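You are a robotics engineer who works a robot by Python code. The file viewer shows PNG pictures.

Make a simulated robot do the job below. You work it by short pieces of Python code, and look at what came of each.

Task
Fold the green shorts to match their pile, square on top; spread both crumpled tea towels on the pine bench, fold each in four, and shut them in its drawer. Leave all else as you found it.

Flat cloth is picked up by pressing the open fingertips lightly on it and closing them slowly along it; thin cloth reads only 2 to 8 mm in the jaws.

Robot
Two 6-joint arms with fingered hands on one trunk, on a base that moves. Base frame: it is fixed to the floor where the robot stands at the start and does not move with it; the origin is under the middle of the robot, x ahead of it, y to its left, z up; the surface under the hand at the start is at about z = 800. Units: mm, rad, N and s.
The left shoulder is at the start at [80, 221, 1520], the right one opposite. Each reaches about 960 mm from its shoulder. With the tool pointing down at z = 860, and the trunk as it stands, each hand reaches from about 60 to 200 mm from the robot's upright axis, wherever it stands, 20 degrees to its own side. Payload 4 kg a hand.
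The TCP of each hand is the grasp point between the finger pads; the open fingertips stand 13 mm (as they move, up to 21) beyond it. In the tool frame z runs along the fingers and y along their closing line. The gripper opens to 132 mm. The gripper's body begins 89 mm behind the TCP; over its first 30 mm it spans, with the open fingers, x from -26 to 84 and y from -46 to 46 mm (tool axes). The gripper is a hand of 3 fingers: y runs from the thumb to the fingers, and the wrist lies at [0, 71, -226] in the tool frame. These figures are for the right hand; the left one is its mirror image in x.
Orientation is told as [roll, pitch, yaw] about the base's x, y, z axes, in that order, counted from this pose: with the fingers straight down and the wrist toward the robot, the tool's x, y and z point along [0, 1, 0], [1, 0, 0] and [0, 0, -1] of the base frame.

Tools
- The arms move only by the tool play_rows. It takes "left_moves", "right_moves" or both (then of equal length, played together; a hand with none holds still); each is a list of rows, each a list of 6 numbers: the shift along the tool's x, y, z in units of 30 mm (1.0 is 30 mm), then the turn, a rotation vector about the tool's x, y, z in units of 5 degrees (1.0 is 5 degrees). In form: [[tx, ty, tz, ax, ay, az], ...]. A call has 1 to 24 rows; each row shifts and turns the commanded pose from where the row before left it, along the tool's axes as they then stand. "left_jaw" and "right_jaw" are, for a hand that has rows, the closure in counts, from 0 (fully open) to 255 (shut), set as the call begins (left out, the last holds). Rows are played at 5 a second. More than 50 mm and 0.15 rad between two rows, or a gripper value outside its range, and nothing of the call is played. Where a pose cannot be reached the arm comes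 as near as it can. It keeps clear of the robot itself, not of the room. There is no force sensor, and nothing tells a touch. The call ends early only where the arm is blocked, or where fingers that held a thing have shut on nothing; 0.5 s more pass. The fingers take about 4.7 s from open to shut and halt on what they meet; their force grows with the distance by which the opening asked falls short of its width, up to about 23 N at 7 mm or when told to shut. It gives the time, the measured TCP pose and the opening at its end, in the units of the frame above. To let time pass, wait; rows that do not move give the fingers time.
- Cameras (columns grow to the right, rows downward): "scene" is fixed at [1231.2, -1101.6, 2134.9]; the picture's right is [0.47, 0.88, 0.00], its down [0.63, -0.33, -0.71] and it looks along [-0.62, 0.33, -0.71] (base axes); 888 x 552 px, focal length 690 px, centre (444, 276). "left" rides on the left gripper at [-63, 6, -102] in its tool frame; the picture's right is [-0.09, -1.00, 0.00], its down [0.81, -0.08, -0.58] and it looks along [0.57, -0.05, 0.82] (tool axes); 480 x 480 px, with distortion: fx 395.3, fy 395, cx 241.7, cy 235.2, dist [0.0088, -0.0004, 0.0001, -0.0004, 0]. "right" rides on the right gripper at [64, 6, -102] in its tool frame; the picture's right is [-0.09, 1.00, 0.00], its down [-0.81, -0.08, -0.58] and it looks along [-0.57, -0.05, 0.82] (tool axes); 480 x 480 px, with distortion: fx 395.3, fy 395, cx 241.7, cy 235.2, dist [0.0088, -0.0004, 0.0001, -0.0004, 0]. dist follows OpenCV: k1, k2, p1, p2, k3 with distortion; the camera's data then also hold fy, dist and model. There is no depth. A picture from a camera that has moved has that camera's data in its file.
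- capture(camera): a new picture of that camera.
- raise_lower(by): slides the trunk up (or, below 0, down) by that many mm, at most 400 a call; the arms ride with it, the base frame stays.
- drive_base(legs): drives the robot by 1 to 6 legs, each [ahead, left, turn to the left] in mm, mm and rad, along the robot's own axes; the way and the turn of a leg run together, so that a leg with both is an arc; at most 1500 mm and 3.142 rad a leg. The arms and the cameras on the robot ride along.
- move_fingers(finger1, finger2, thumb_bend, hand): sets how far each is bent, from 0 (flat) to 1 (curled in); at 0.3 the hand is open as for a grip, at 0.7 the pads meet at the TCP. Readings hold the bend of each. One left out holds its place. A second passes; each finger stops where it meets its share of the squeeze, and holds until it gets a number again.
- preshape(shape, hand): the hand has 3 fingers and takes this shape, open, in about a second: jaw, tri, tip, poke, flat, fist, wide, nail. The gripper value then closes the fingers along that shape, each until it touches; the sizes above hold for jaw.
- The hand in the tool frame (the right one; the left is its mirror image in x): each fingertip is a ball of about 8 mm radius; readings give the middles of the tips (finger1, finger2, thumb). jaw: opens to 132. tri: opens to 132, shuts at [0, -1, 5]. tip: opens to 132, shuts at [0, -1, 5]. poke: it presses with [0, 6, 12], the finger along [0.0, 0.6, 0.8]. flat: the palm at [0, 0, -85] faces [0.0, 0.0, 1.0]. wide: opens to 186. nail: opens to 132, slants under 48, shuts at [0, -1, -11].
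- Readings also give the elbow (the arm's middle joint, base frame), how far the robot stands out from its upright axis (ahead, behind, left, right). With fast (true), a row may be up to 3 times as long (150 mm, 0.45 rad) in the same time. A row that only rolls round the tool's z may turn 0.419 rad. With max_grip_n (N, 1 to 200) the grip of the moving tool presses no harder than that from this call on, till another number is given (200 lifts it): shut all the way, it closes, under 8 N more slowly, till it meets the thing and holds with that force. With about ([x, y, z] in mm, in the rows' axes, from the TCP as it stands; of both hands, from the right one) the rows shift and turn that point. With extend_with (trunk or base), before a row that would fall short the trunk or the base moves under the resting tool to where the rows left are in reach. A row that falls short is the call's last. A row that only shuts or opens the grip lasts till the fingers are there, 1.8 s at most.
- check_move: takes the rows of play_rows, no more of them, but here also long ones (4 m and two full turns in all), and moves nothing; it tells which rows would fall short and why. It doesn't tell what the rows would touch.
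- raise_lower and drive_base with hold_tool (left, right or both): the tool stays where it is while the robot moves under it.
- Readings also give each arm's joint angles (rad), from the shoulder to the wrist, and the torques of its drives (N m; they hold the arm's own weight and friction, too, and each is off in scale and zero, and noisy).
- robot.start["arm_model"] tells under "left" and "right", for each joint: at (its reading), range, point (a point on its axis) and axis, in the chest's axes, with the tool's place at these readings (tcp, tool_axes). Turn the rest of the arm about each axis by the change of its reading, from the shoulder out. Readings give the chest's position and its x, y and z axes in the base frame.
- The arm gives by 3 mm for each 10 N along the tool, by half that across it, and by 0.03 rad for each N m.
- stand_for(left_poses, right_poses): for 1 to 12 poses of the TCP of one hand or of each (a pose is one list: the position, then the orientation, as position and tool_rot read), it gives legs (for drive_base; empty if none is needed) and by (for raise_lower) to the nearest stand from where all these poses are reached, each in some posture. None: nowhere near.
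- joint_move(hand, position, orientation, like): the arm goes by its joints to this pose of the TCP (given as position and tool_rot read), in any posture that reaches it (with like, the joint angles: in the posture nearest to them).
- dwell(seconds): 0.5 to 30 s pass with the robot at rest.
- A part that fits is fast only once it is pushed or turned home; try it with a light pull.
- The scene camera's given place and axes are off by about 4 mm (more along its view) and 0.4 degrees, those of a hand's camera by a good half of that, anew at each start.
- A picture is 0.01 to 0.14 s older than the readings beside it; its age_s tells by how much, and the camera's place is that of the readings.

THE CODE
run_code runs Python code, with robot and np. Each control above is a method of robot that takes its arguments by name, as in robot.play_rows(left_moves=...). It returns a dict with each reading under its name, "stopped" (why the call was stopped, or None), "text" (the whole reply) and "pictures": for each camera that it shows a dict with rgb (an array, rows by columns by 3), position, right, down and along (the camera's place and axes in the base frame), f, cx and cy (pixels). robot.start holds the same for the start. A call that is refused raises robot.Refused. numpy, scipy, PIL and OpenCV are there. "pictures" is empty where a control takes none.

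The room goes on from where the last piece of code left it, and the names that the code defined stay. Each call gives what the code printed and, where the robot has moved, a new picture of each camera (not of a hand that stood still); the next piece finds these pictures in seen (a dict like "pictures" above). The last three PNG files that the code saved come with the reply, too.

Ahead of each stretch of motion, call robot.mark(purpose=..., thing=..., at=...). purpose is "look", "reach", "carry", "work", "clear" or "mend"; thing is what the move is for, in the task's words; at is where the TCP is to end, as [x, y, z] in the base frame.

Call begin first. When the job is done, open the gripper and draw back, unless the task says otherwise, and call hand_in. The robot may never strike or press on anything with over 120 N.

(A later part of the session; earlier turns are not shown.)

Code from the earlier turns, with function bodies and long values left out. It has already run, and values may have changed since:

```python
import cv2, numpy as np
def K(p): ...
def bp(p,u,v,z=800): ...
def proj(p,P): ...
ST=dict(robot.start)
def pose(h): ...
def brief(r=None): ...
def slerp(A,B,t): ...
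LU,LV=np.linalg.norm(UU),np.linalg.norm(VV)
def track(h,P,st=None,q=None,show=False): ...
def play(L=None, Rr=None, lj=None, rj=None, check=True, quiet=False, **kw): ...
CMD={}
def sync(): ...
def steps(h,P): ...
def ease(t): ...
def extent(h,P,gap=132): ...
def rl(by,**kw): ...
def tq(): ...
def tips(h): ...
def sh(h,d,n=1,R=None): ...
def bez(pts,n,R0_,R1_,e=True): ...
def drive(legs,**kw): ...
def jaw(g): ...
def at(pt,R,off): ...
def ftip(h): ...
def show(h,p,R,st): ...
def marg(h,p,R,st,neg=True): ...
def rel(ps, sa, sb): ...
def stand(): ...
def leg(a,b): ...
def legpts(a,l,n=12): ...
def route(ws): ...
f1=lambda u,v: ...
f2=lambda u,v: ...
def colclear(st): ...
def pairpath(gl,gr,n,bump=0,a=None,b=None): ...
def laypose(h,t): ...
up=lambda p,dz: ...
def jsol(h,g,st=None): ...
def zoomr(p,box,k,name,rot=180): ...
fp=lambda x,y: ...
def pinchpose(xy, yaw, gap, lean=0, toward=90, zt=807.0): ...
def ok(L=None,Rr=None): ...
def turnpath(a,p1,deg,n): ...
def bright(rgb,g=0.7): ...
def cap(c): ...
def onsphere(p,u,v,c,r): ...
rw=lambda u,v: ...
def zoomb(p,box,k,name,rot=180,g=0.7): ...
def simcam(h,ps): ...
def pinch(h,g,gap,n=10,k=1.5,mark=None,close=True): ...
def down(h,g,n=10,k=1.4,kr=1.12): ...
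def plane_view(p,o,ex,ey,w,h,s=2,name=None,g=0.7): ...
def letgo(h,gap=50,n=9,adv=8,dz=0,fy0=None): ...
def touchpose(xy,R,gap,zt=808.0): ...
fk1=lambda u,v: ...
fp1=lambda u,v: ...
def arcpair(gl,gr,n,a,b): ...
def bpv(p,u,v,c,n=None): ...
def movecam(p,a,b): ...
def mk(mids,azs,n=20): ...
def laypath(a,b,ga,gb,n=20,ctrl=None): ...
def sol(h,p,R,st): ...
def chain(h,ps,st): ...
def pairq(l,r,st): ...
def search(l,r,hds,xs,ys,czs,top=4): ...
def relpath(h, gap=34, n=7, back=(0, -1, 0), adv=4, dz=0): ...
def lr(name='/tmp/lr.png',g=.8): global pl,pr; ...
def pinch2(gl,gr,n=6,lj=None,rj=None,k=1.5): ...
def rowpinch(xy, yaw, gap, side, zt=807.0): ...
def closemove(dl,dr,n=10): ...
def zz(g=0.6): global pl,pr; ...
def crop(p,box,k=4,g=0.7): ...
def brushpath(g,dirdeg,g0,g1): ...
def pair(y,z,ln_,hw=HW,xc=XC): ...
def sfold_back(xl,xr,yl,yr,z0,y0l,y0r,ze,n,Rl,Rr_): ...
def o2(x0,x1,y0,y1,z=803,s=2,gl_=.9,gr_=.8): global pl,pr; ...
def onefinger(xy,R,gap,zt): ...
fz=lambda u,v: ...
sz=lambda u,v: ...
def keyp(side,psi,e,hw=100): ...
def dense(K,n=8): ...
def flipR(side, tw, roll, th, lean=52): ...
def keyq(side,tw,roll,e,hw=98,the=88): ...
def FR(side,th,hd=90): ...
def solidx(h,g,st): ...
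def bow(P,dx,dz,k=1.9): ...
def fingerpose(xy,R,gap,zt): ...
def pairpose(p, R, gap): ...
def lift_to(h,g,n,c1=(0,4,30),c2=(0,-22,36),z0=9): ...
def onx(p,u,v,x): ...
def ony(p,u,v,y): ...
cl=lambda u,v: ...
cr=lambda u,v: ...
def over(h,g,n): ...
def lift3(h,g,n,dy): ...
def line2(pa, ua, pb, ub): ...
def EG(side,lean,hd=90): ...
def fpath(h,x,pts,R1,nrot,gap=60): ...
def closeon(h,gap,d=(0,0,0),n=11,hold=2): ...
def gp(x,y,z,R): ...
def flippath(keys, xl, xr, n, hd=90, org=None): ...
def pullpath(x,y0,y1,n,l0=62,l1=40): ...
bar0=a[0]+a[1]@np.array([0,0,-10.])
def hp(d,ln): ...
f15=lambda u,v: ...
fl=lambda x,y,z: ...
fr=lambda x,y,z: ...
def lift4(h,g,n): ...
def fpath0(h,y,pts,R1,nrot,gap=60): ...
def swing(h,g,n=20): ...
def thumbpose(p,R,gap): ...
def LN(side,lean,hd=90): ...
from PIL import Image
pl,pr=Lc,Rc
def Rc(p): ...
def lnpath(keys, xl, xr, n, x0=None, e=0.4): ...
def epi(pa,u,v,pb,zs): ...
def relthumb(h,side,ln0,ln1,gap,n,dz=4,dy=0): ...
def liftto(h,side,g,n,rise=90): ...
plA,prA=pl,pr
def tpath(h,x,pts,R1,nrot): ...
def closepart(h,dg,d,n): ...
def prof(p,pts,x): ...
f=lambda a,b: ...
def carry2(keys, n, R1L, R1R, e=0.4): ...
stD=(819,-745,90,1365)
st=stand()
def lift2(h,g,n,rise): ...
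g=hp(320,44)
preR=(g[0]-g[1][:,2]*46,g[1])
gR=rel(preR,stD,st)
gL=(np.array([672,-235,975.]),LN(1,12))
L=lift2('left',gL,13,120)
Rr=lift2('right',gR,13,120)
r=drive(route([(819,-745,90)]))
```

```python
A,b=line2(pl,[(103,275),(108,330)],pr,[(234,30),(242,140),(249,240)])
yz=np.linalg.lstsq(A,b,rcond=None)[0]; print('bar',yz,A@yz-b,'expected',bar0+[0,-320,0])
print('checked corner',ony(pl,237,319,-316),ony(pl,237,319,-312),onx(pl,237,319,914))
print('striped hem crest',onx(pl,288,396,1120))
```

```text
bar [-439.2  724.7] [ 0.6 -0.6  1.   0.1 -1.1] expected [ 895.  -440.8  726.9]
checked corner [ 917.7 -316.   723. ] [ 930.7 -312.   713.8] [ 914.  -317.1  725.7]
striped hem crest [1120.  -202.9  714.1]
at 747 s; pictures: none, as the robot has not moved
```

```python
gH=hp(320,44); a=CMD['right']
Rr=[(a[0]+(gH[0]-a[0])*ease(i/5),slerp(a[1],gH[1],min(1,i/3))) for i in range(1,6)]
robot.mark(purpose='reach',thing='drawer handle',at=[float(v) for v in gH[0]])
if ok(None,Rr):
    r=play(None,Rr,quiet=True)
    if not r['stopped']:
        r=play(None,[gH],rj=255); print(tips('right'))
        ds=[315,305,290,270,247,222,196,170,144,119,96,75,57,42,30,20,12,6,2,-1,-3]
        Rr=[hp(d,44+18*np.clip((300-d)/240,0,1)) for d in ds]
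        print(steps('right',Rr),track('right',Rr))
        if ST['right_finger_gap']>4 and ok(None,Rr):
            robot.mark(purpose='work',thing='drawer',at=[float(v) for v in Rr[-1][0]])
            r=play(None,Rr); print(tips('right')); lr('lr.png',.7)
```

```text
left [ 670.8 -383.1  858.9] [  7.2  11.1 -84.7] gap 110.4 q [-0.32, -0.56, 0.0, 2.35, -0.28, -0.93, -2.63]
right [ 895.5 -430.7  716.4] [ -0.1  44.  -90.2] gap 0.0 q [-1.41, -0.49, 0.0, 1.6, -1.55, -1.38, -1.12]
base [821.3, -746.4, 1.574] chest [819.0, -741.3, 1365.2] t 750.8
right err [ 0.5  3.1 -3.3] ang 0.002
[[ 907.6 -430.4  711. ]
 [ 883.1 -430.6  710.1]
 [ 896.2 -424.8  718.8]]
(np.float64(26.21630639539044), np.float64(0.03403392041388952)) (np.float64(0.23712665615239947), np.float64(0.10728800421400364), array([-0.4,  0.2,  0.7, -2.6, -0.9, -0.4]))
at 751 s; pictures: scene, right
```

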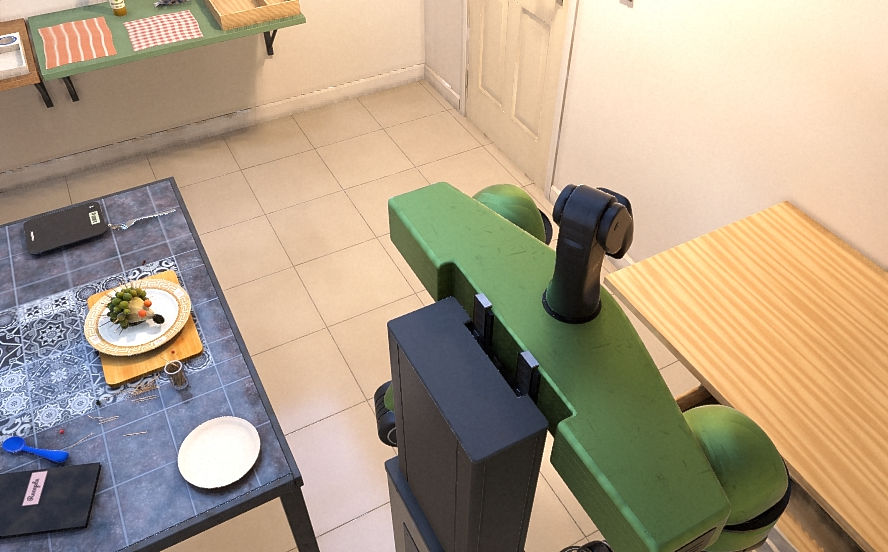

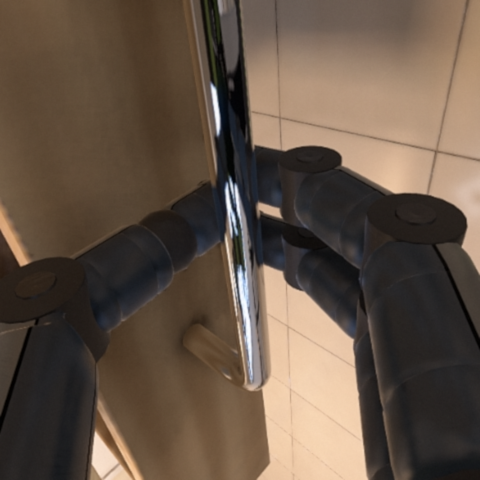

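```python
if ok(None,Rr):
    robot.mark(purpose='work',thing='drawer',at=[float(v) for v in Rr[-1][0]])
    r=play(None,Rr); print(tips('right')); lr('lr.png',.7)
```

```text
left [ 670.7 -384.5  859.3] [  7.2  11.2 -84.7] gap 110.4 q [-0.32, -0.56, 0.0, 2.35, -0.28, -0.93, -2.63]
right [ 896.1 -114.7  717.3] [  0.4  61.2 -89.6] gap 0.0 q [-0.42, 0.16, 0.0, 0.76, -2.62, -0.93, -0.42]
base [821.3, -746.6, 1.572] chest [818.7, -743.6, 1365.2] t 755.6
right err [ 1.1 -5.8 -4.9] ang 0.015
[[ 907.7 -114.   710.6]
 [ 884.1 -113.6  711.3]
 [ 897.1 -116.8  715.3]]
at 756 s; pictures: scene, right, lr.png
```

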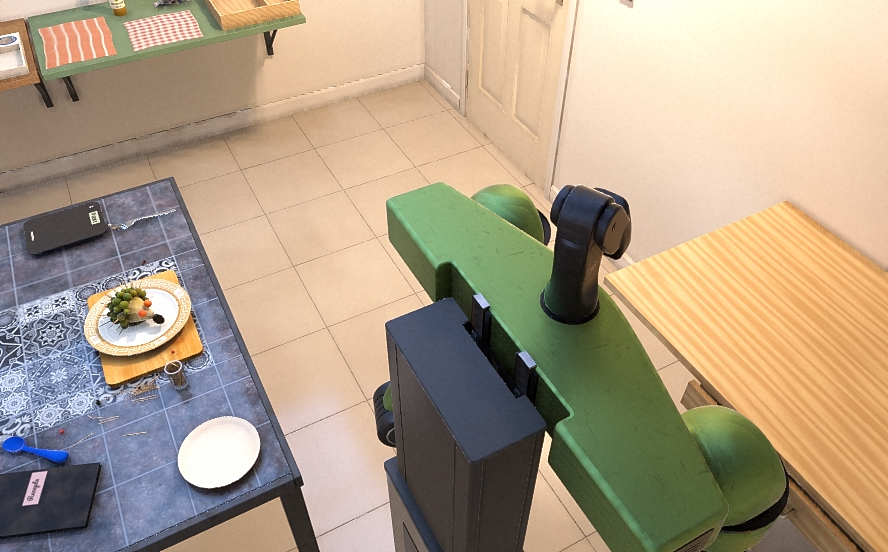

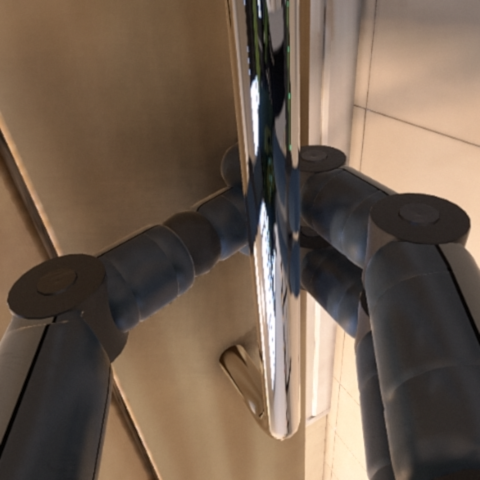

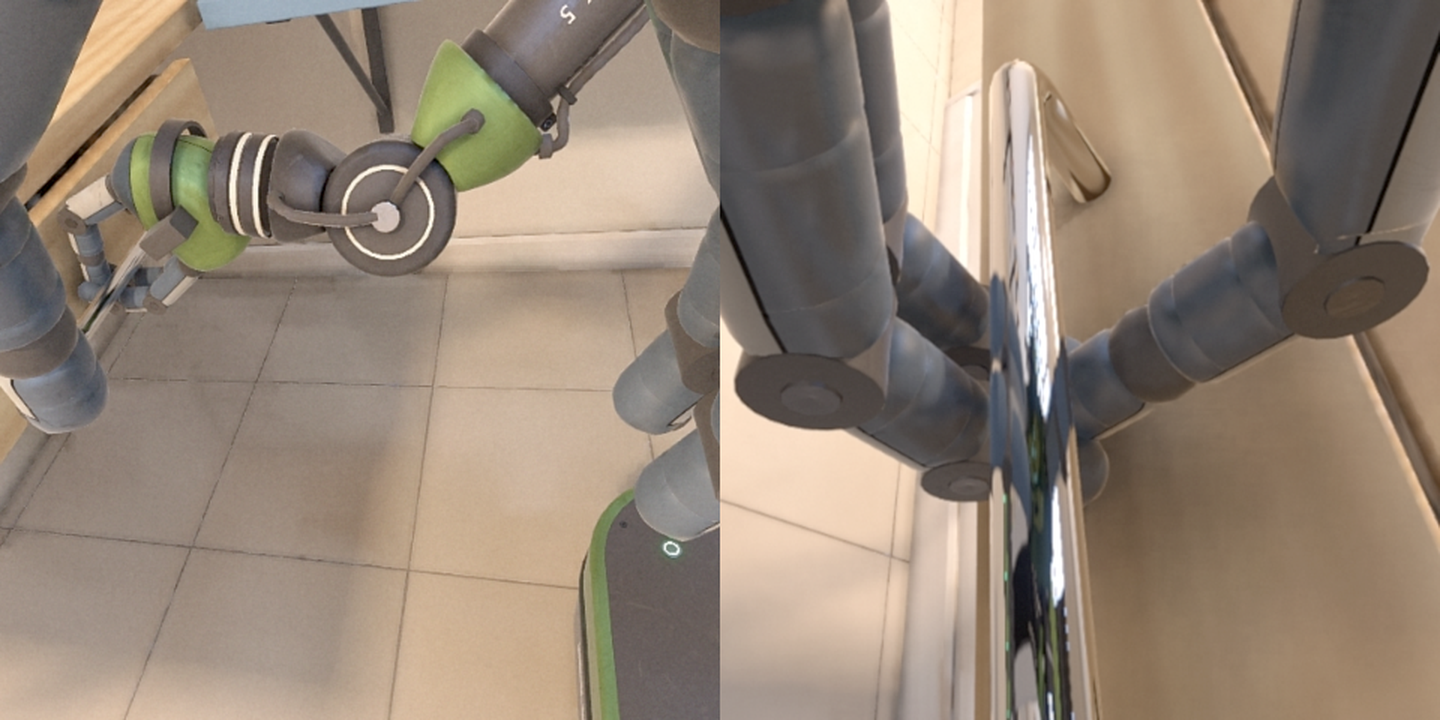

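```python
print(pr['position'])
for u,v in((268,20),(272,200),(281,400)): print('bar',bp(pr,u,v,724.7).round(1))
f15=lambda u,v:(479.5-u/1.5,479.5-v/1.5)
print('panel top right corner (L cam)',[bp(pl,*f15(*q),771).round().tolist() for q in((190,60),(178,60),(130,108),(20,228))])
print('bench edge top (L cam)',[bp(pl,*f15(*q),800).round().tolist() for q in((150,20),(70,85))])
print('panel top edge (R cam)',[bp(pr,*q,771).round().tolist() for q in((0,115),(60,250),(158,478))])
print('foot of handle',bp(pr,232,355,724.7))
Image.fromarray(crop(pl,(300,240,480,480),4,0.7)[::-1,::-1]).save('c.png')
print(ST['right_bend'],ST['right_joint torques'])
```

```text
[ 959.3 -206.4  760.9]
bar [ 950.9 -147.7  724.7]
bar [ 918.2 -146.1  724.7]
bar [ 845.9 -145.3  724.7]
panel top right corner (L cam) [[1149.0, -113.0, 771.0], [1153.0, -99.0, 771.0], [1053.0, -96.0, 771.0], [879.0, -99.0, 771.0]]
bench edge top (L cam) [[1183.0, -69.0, 800.0], [1038.0, -62.0, 800.0]]
panel top edge (R cam) [[923.0, -51.0, 771.0], [868.0, -54.0, 771.0], [712.0, -76.0, 771.0]]
foot of handle [ 827.7 -108.3  724.7]
[0.71, 0.71, 0.76] [4.09, 24.97, 0.03, 8.53, -1.39, -2.12, 0.26]
at 756 s; pictures: c.png
```

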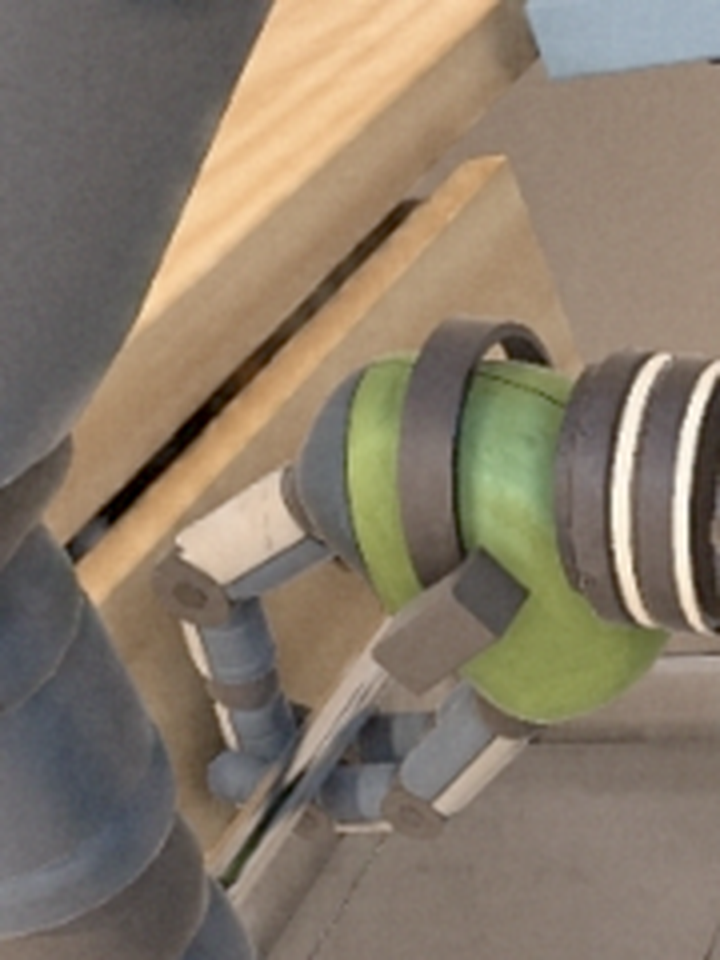

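```python
print(LU+LV)
R70=EG(-1,70)
for cz in(1365,1320,1300):
    o=sol('right',np.array([895,-76,720.]),R70,(819,-745,90,cz)); print(cz,round(o[1],2),np.round(o[0],1))
robot.mark(purpose='work',thing='drawer',at=[895,-79,720])
c=CMD['right']
r=rl(-55,hold_tool='right'); print(r['stopped']); CMD['left']=pose('left'); brief()
print(pose('right')[0]-c[0])
```

```text
721.0250512523883
1365 -0.19 [-0.4  0.4  0.2 -2.8 -1.3 -0.2]
1320 0.14 [-0.4  0.3  0.7 -2.7 -1.1 -0.4]
1300 0.17 [-0.4  0.2  0.8 -2.7 -1.  -0.4]
None
left [ 670.9 -384.3  804.9] [  7.2  11.2 -84.7] gap 110.4 q [-0.32, -0.56, 0.0, 2.36, -0.28, -0.93, -2.63]
right [ 895.7 -113.9  718.4] [  0.2  61.3 -89.9] gap 0.0 q [-0.42, 0.04, 0.0, 1.13, -2.5, -0.74, -0.6]
base [821.3, -746.6, 1.572] chest [818.7, -743.7, 1310.0] t 757.1
[ 0.7 -5.  -3.8]
at 757 s; pictures: scene, left
```

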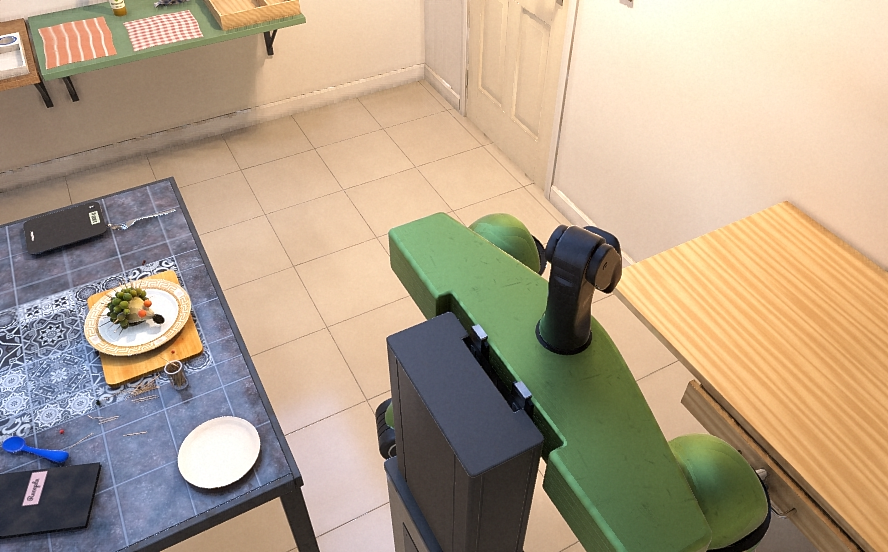

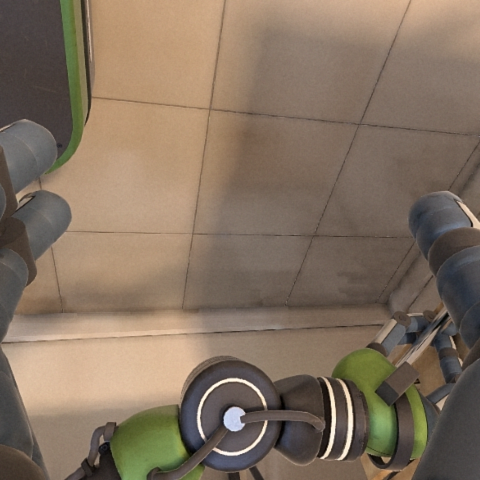

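```python
a=CMD['right']; g=(np.array([895,-79,720.]),EG(-1,69))
Rr=[(a[0]+(g[0]-a[0])*u,slerp(a[1],g[1],min(1,u*1.6))) for u in(0.12,0.3,0.5,0.68,0.83,0.94,1.0)]
print(track('right',Rr))
if ok(None,Rr):
    r=play(None,Rr); print(tips('right')); lr('lr.png',.7)
    for u,v in((268,20),(272,200),(281,400)): print('bar',bp(pr,u,v,724.7).round(1))
    print(pr['position'],ST['right_bend'])
```

```text
(np.float64(0.1717664987739207), np.float64(0.08048603732834525), array([-0.4,  0.2,  0.8, -2.7, -1. , -0.4]))
left [ 670.9 -384.8  804.8] [  7.2  11.2 -84.7] gap 110.4 q [-0.32, -0.56, 0.0, 2.35, -0.28, -0.93, -2.63]
right [895.7 -86.5 716.4] [  0.1  68.4 -90. ] gap 0.0 q [-0.4, 0.17, 0.0, 0.84, -2.67, -0.96, -0.42]
base [821.3, -746.7, 1.572] chest [818.6, -744.6, 1310.1] t 759.2
right err [ 0.7 -7.5 -3.6] ang 0.011
[[907.3 -85.  709.8]
 [883.  -85.  711.2]
 [895.3 -86.  717.7]]
bar [ 952.2 -132.   724.7]
bar [ 925.1 -130.1  724.7]
bar [ 864.5 -128.7  724.7]
[ 959.  -183.3  748. ] [0.71, 0.72, 0.76]
at 759 s; pictures: scene, right, lr.png
```

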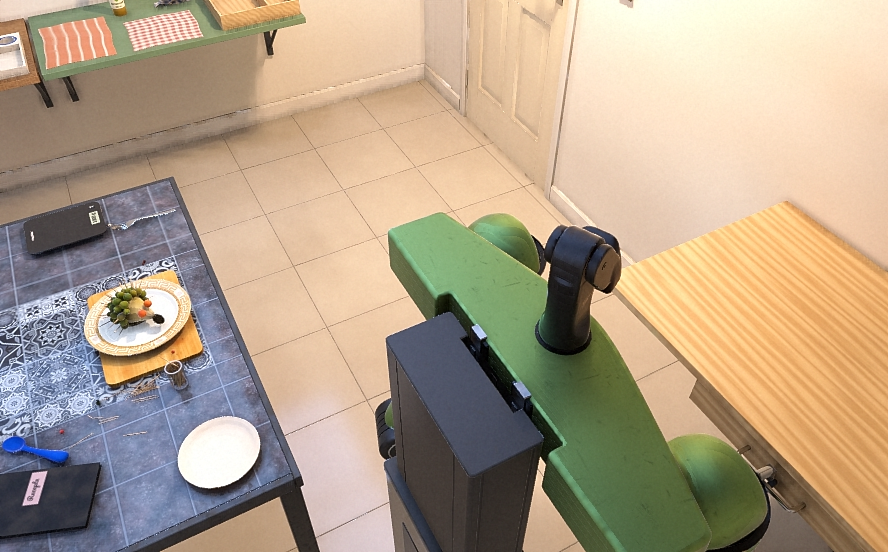

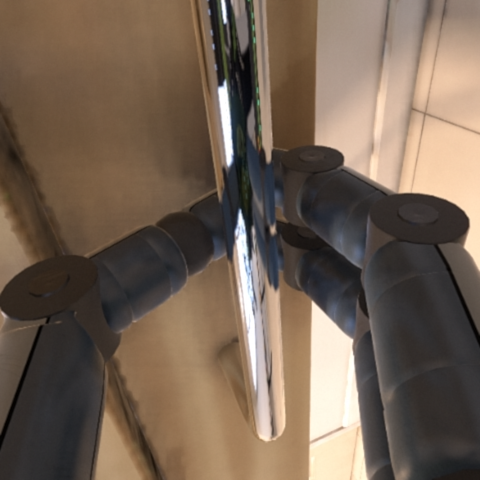

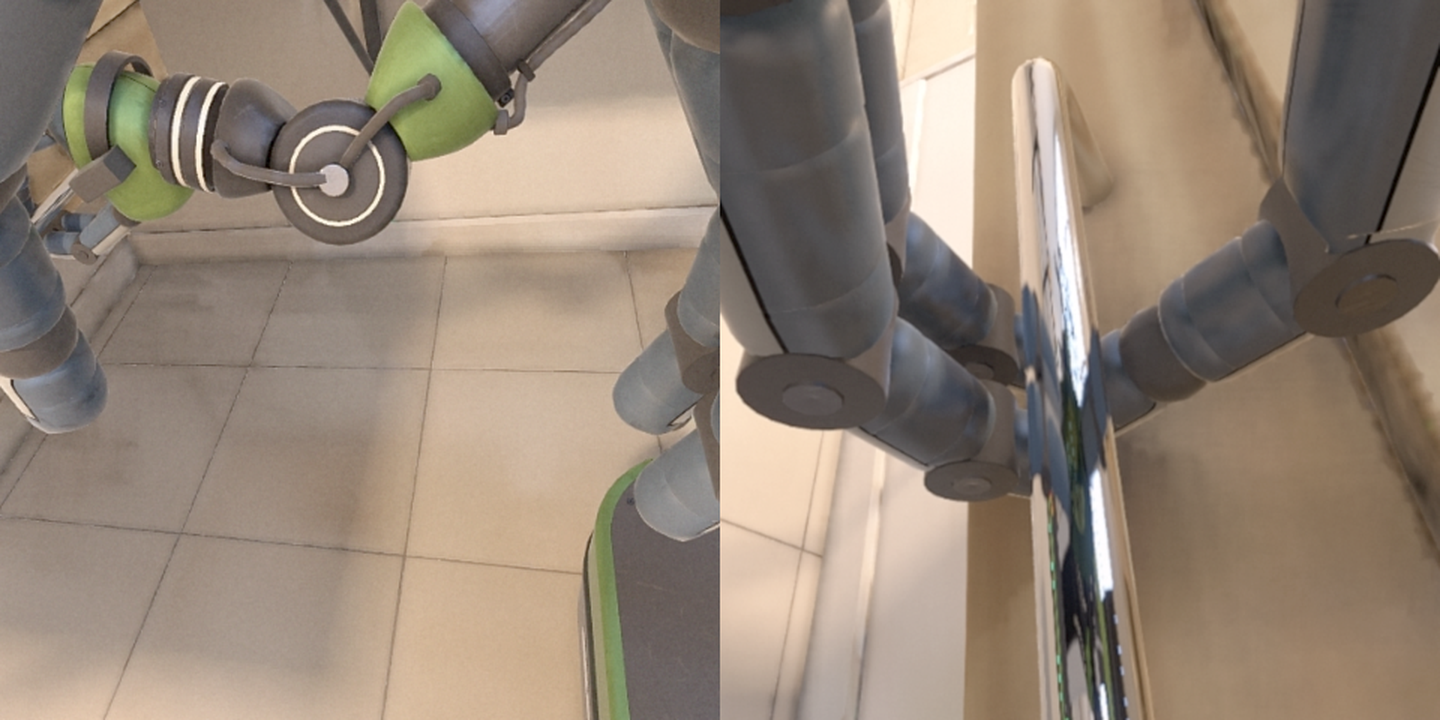

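```python
for u,v in((229,20),(250,200),(267,400)): print('bar',bp(pr,u,v,724.7).round(1))
s0=robot.start['pictures']['scene']; ps=cap('scene')
box=(670,360,850,552)
Image.fromarray(np.hstack([crop(s0,box,5,0.8),crop(ps,box,5,0.8)])).save('c.png')
```

```text
bar [ 951.1 -117.4  724.7]
bar [ 919.6 -119.3  724.7]
bar [ 848.9 -118.   724.7]
at 759 s; pictures: c.png
```

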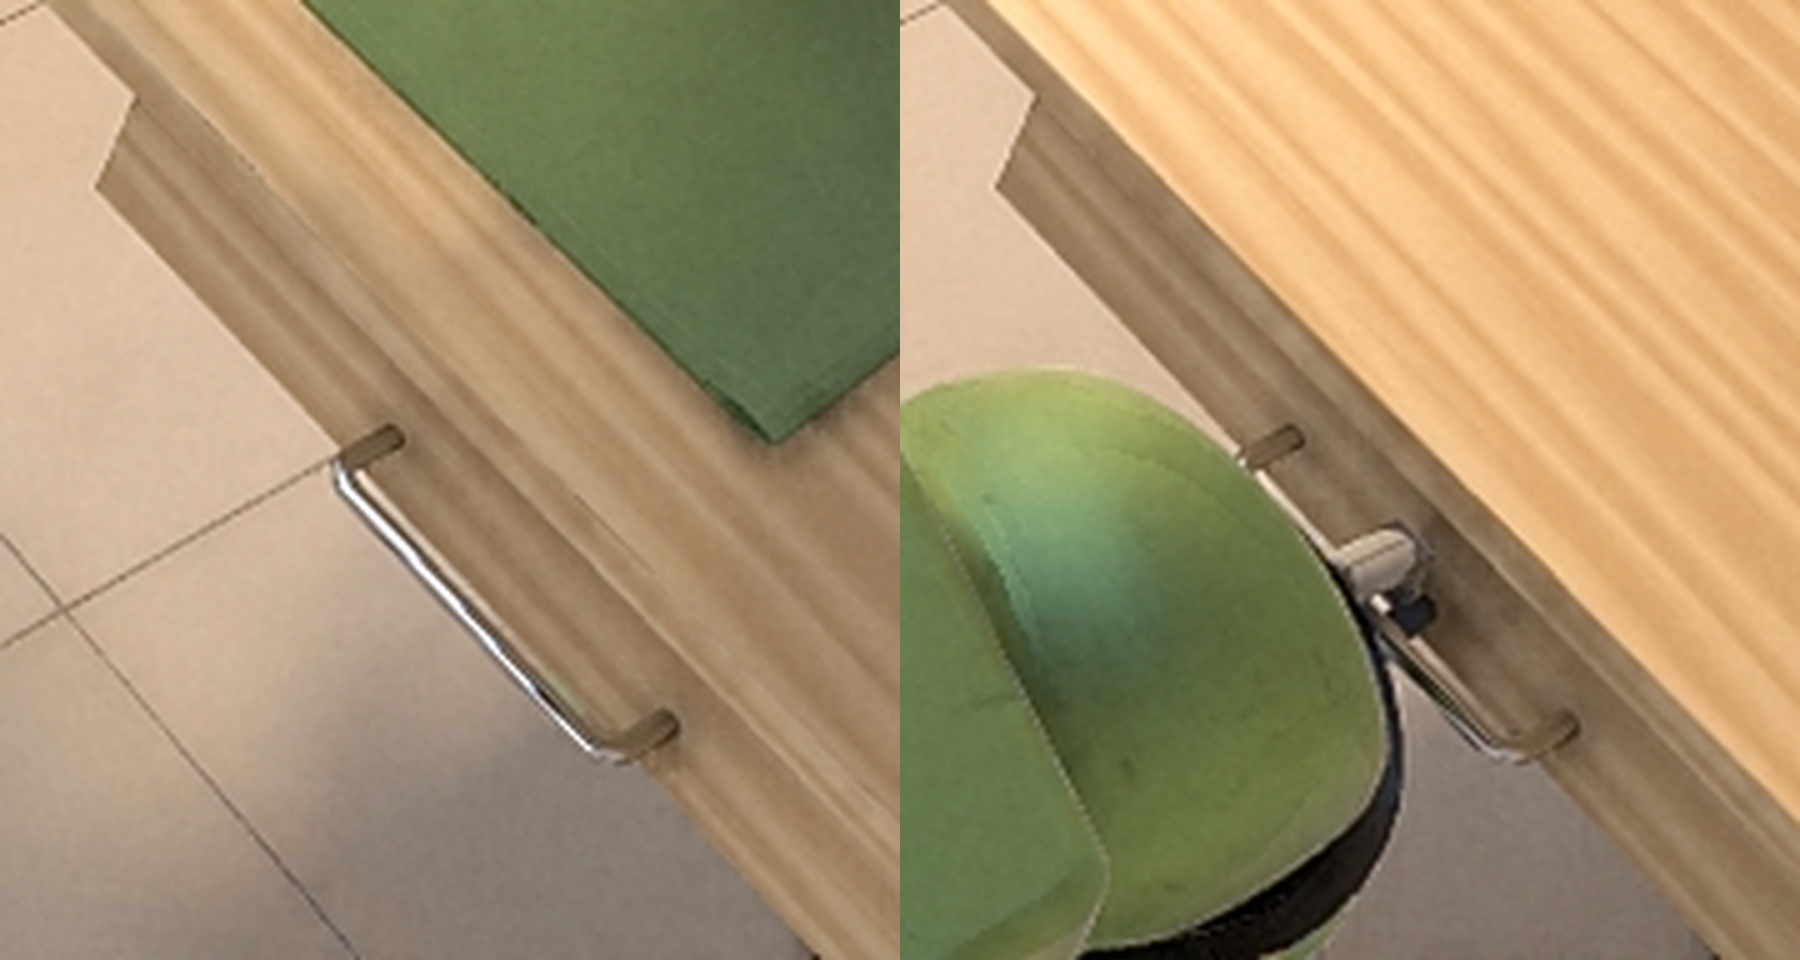

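```python
R_=CMD['right'][1]
pts=[(-87,720.5),(-92,721),(-95,721.5),(-97,722),(-100,722.5),(-106,723.5),(-116,725),(-132,729),(-154,737),(-180,748),(-206,762),(-229,777),(-246,790),(-255,798)]
Rr=[(np.array([895+max(0,i-7)*6,y,z]),slerp(R_,EG(-1,50),np.clip((i-6)/7,0,1))) for i,(y,z) in enumerate(pts)]
print(track('right',Rr))
if ok(None,Rr):
    robot.mark(purpose='clear',thing='drawer handle',at=[float(v) for v in Rr[-1][0]])
    r=play(None,Rr,rj=jaw(90)); lr('lr.png',.7)
    ps=cap('scene'); Image.fromarray(np.hstack([crop(s0,box,5,0.8),crop(ps,box,5,0.8)])).save('c.png')
```

```text
(np.float64(0.18258777340610788), np.float64(0.1706838245541733), array([-0.5, -0.4,  1.9, -1.7, -0.5, -1.4]))
left [ 670.9 -384.1  804.3] [  7.2  11.2 -84.7] gap 110.4 q [-0.32, -0.56, 0.0, 2.35, -0.28, -0.93, -2.63]
right [ 931.2 -255.6  797. ] [  0.2  49.9 -89.7] gap 90.7 q [-0.52, -0.42, 0.0, 1.92, -1.7, -0.52, -1.42]
base [821.3, -746.6, 1.574] chest [818.8, -743.4, 1310.0] t 762.7
right err [ 0.2 -0.6 -1. ] ang 0.004
at 763 s; pictures: scene, right, lr.png, c.png
```

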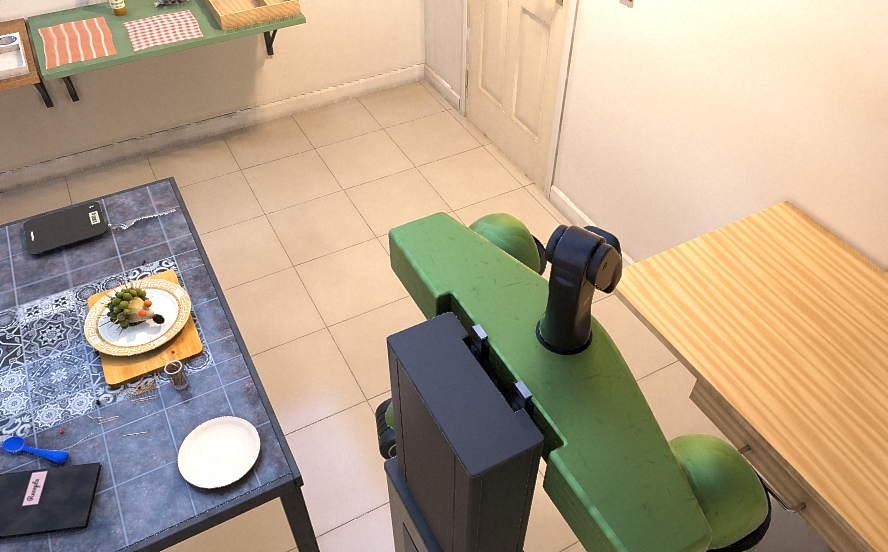

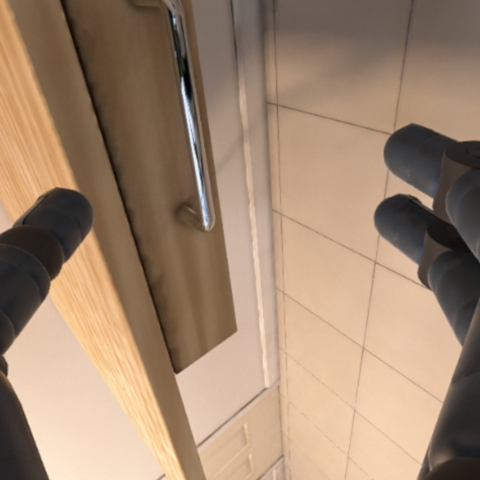

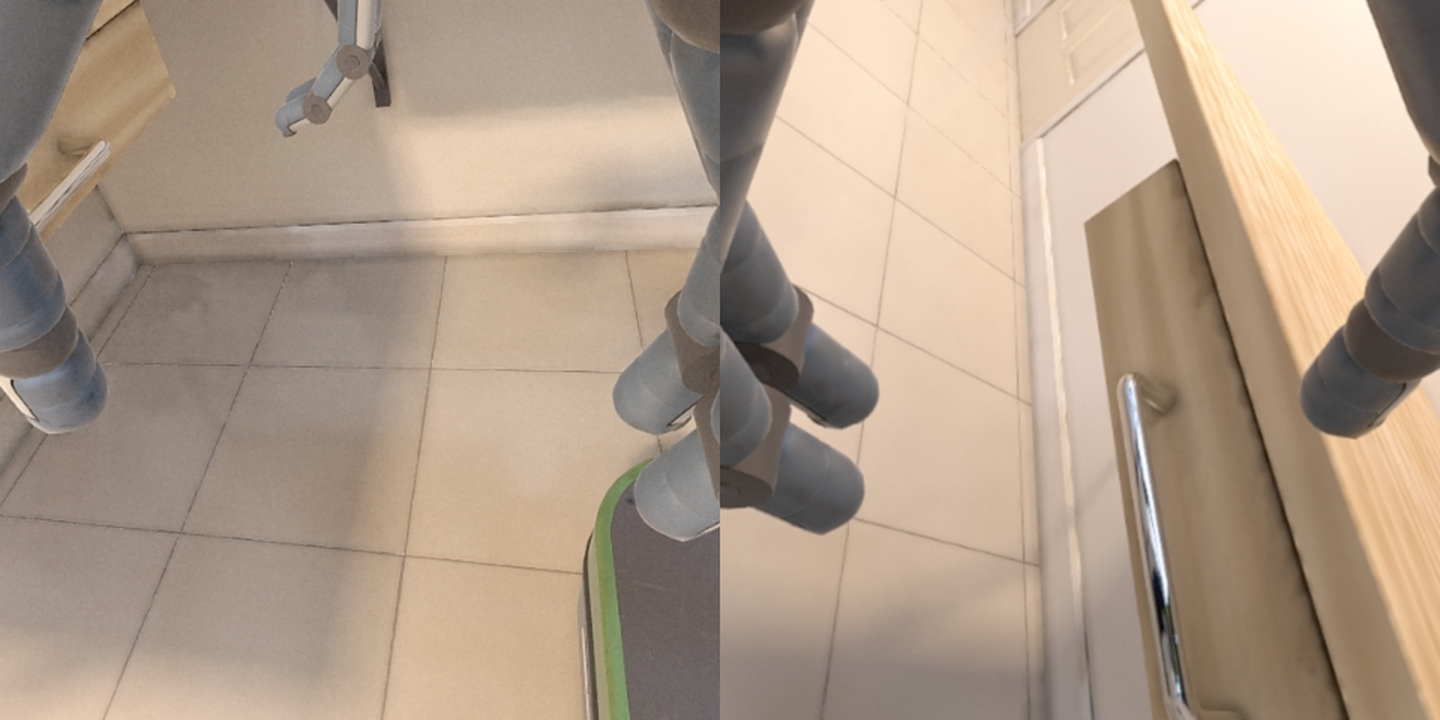

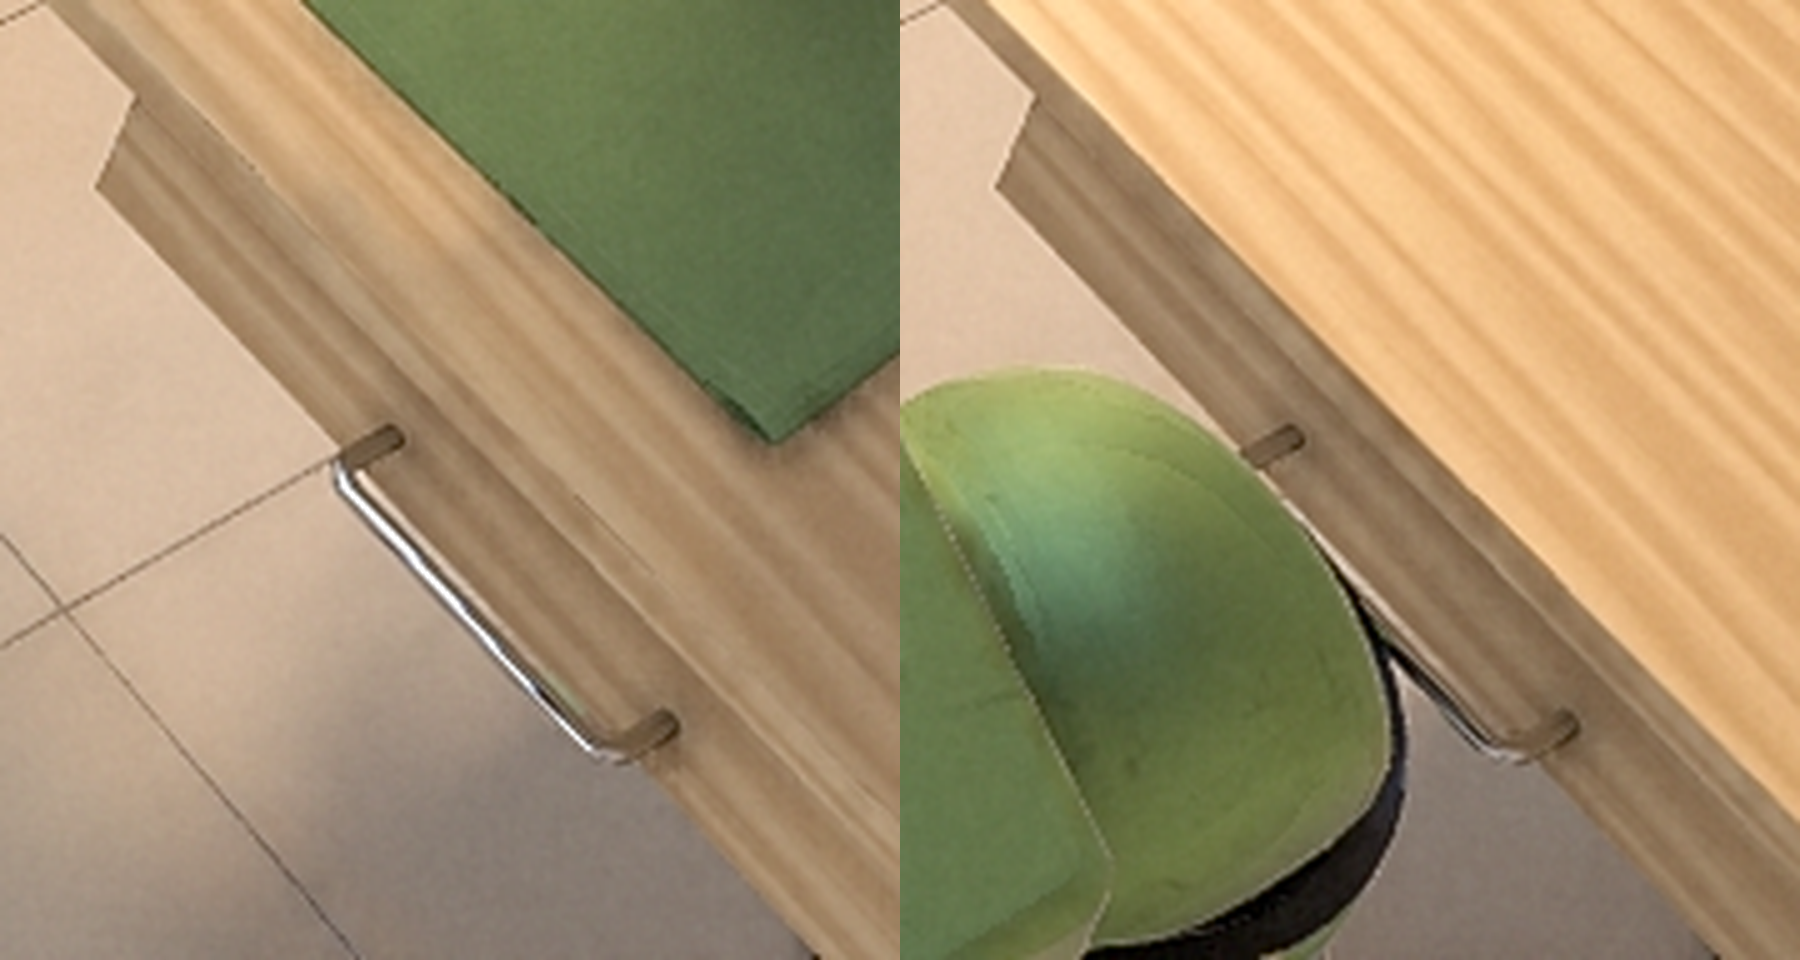

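```python
Image.fromarray(np.vstack([s0['rgb'],ps['rgb']])).resize((1332,1656),Image.LANCZOS).save('cmp.png')
P=np.array([[1372,235,860],[1650,235,860],[1650,550,860],[1372,550,860]],float)
for nm,p in(('scene',ps),('left',pl),('right',pr),('plA',plA)): print(nm,proj(p,P).round().tolist())
brief()
```

```text
scene [[1128.0, 575.0], [1321.0, 734.0], [1406.0, 633.0], [1217.0, 499.0]]
left [[517.0, 555.0], [437.0, 582.0], [548.0, 555.0], [646.0, 525.0]]
right [[-10000.0, -10000.0], [-10000.0, -10000.0], [-10000.0, -10000.0], [-10000.0, -10000.0]]
plA [[408.0, 370.0], [362.0, 455.0], [427.0, 369.0], [475.0, 287.0]]
left [ 670.9 -384.1  804.3] [  7.2  11.2 -84.7] gap 110.4 q [-0.32, -0.56, 0.0, 2.35, -0.28, -0.93, -2.63]
right [ 931.2 -255.6  797. ] [  0.2  49.9 -89.7] gap 90.7 q [-0.52, -0.42, 0.0, 1.92, -1.7, -0.52, -1.42]
base [821.3, -746.6, 1.574] chest [818.8, -743.4, 1310.0] t 762.7
at 763 s; pictures: cmp.png
```

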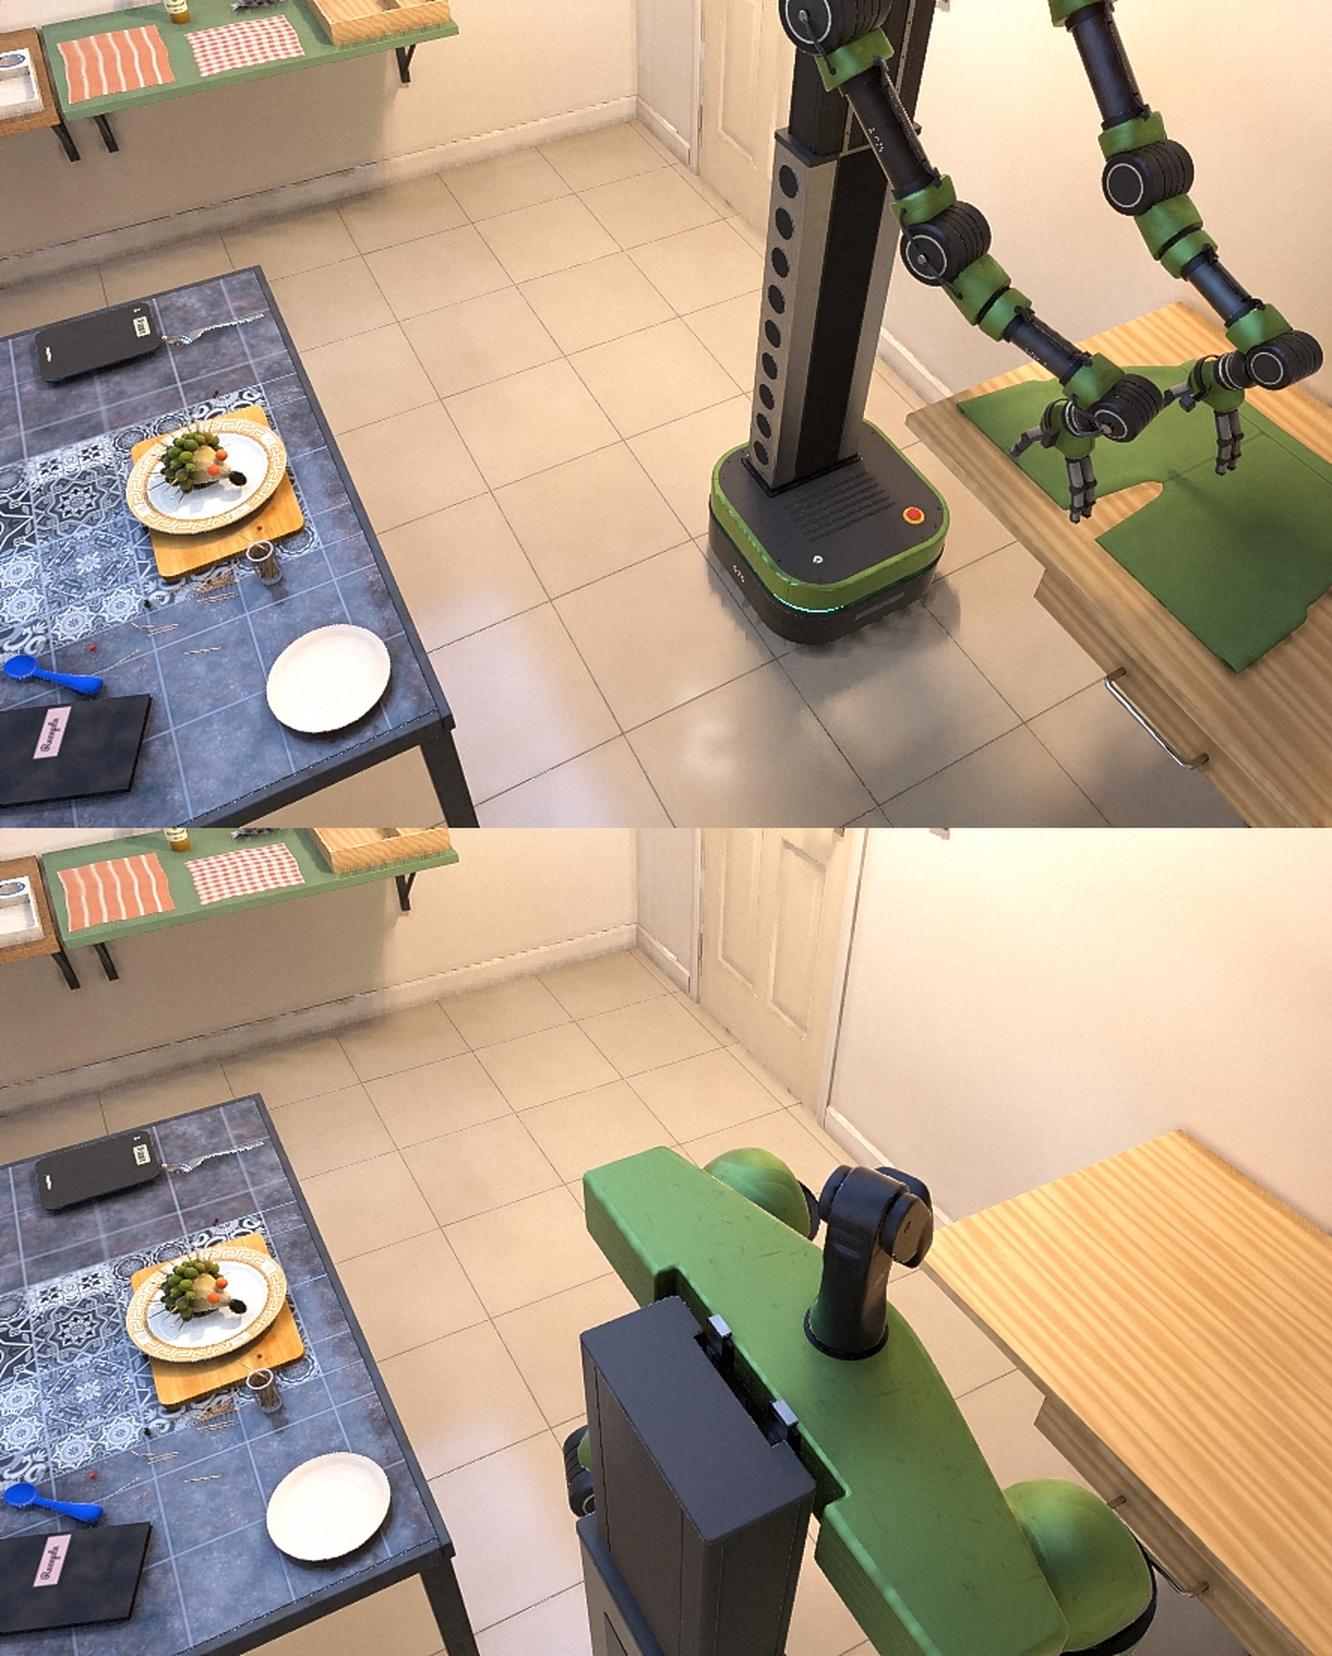

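Request:
hand_in()

```text
Handed in.
```

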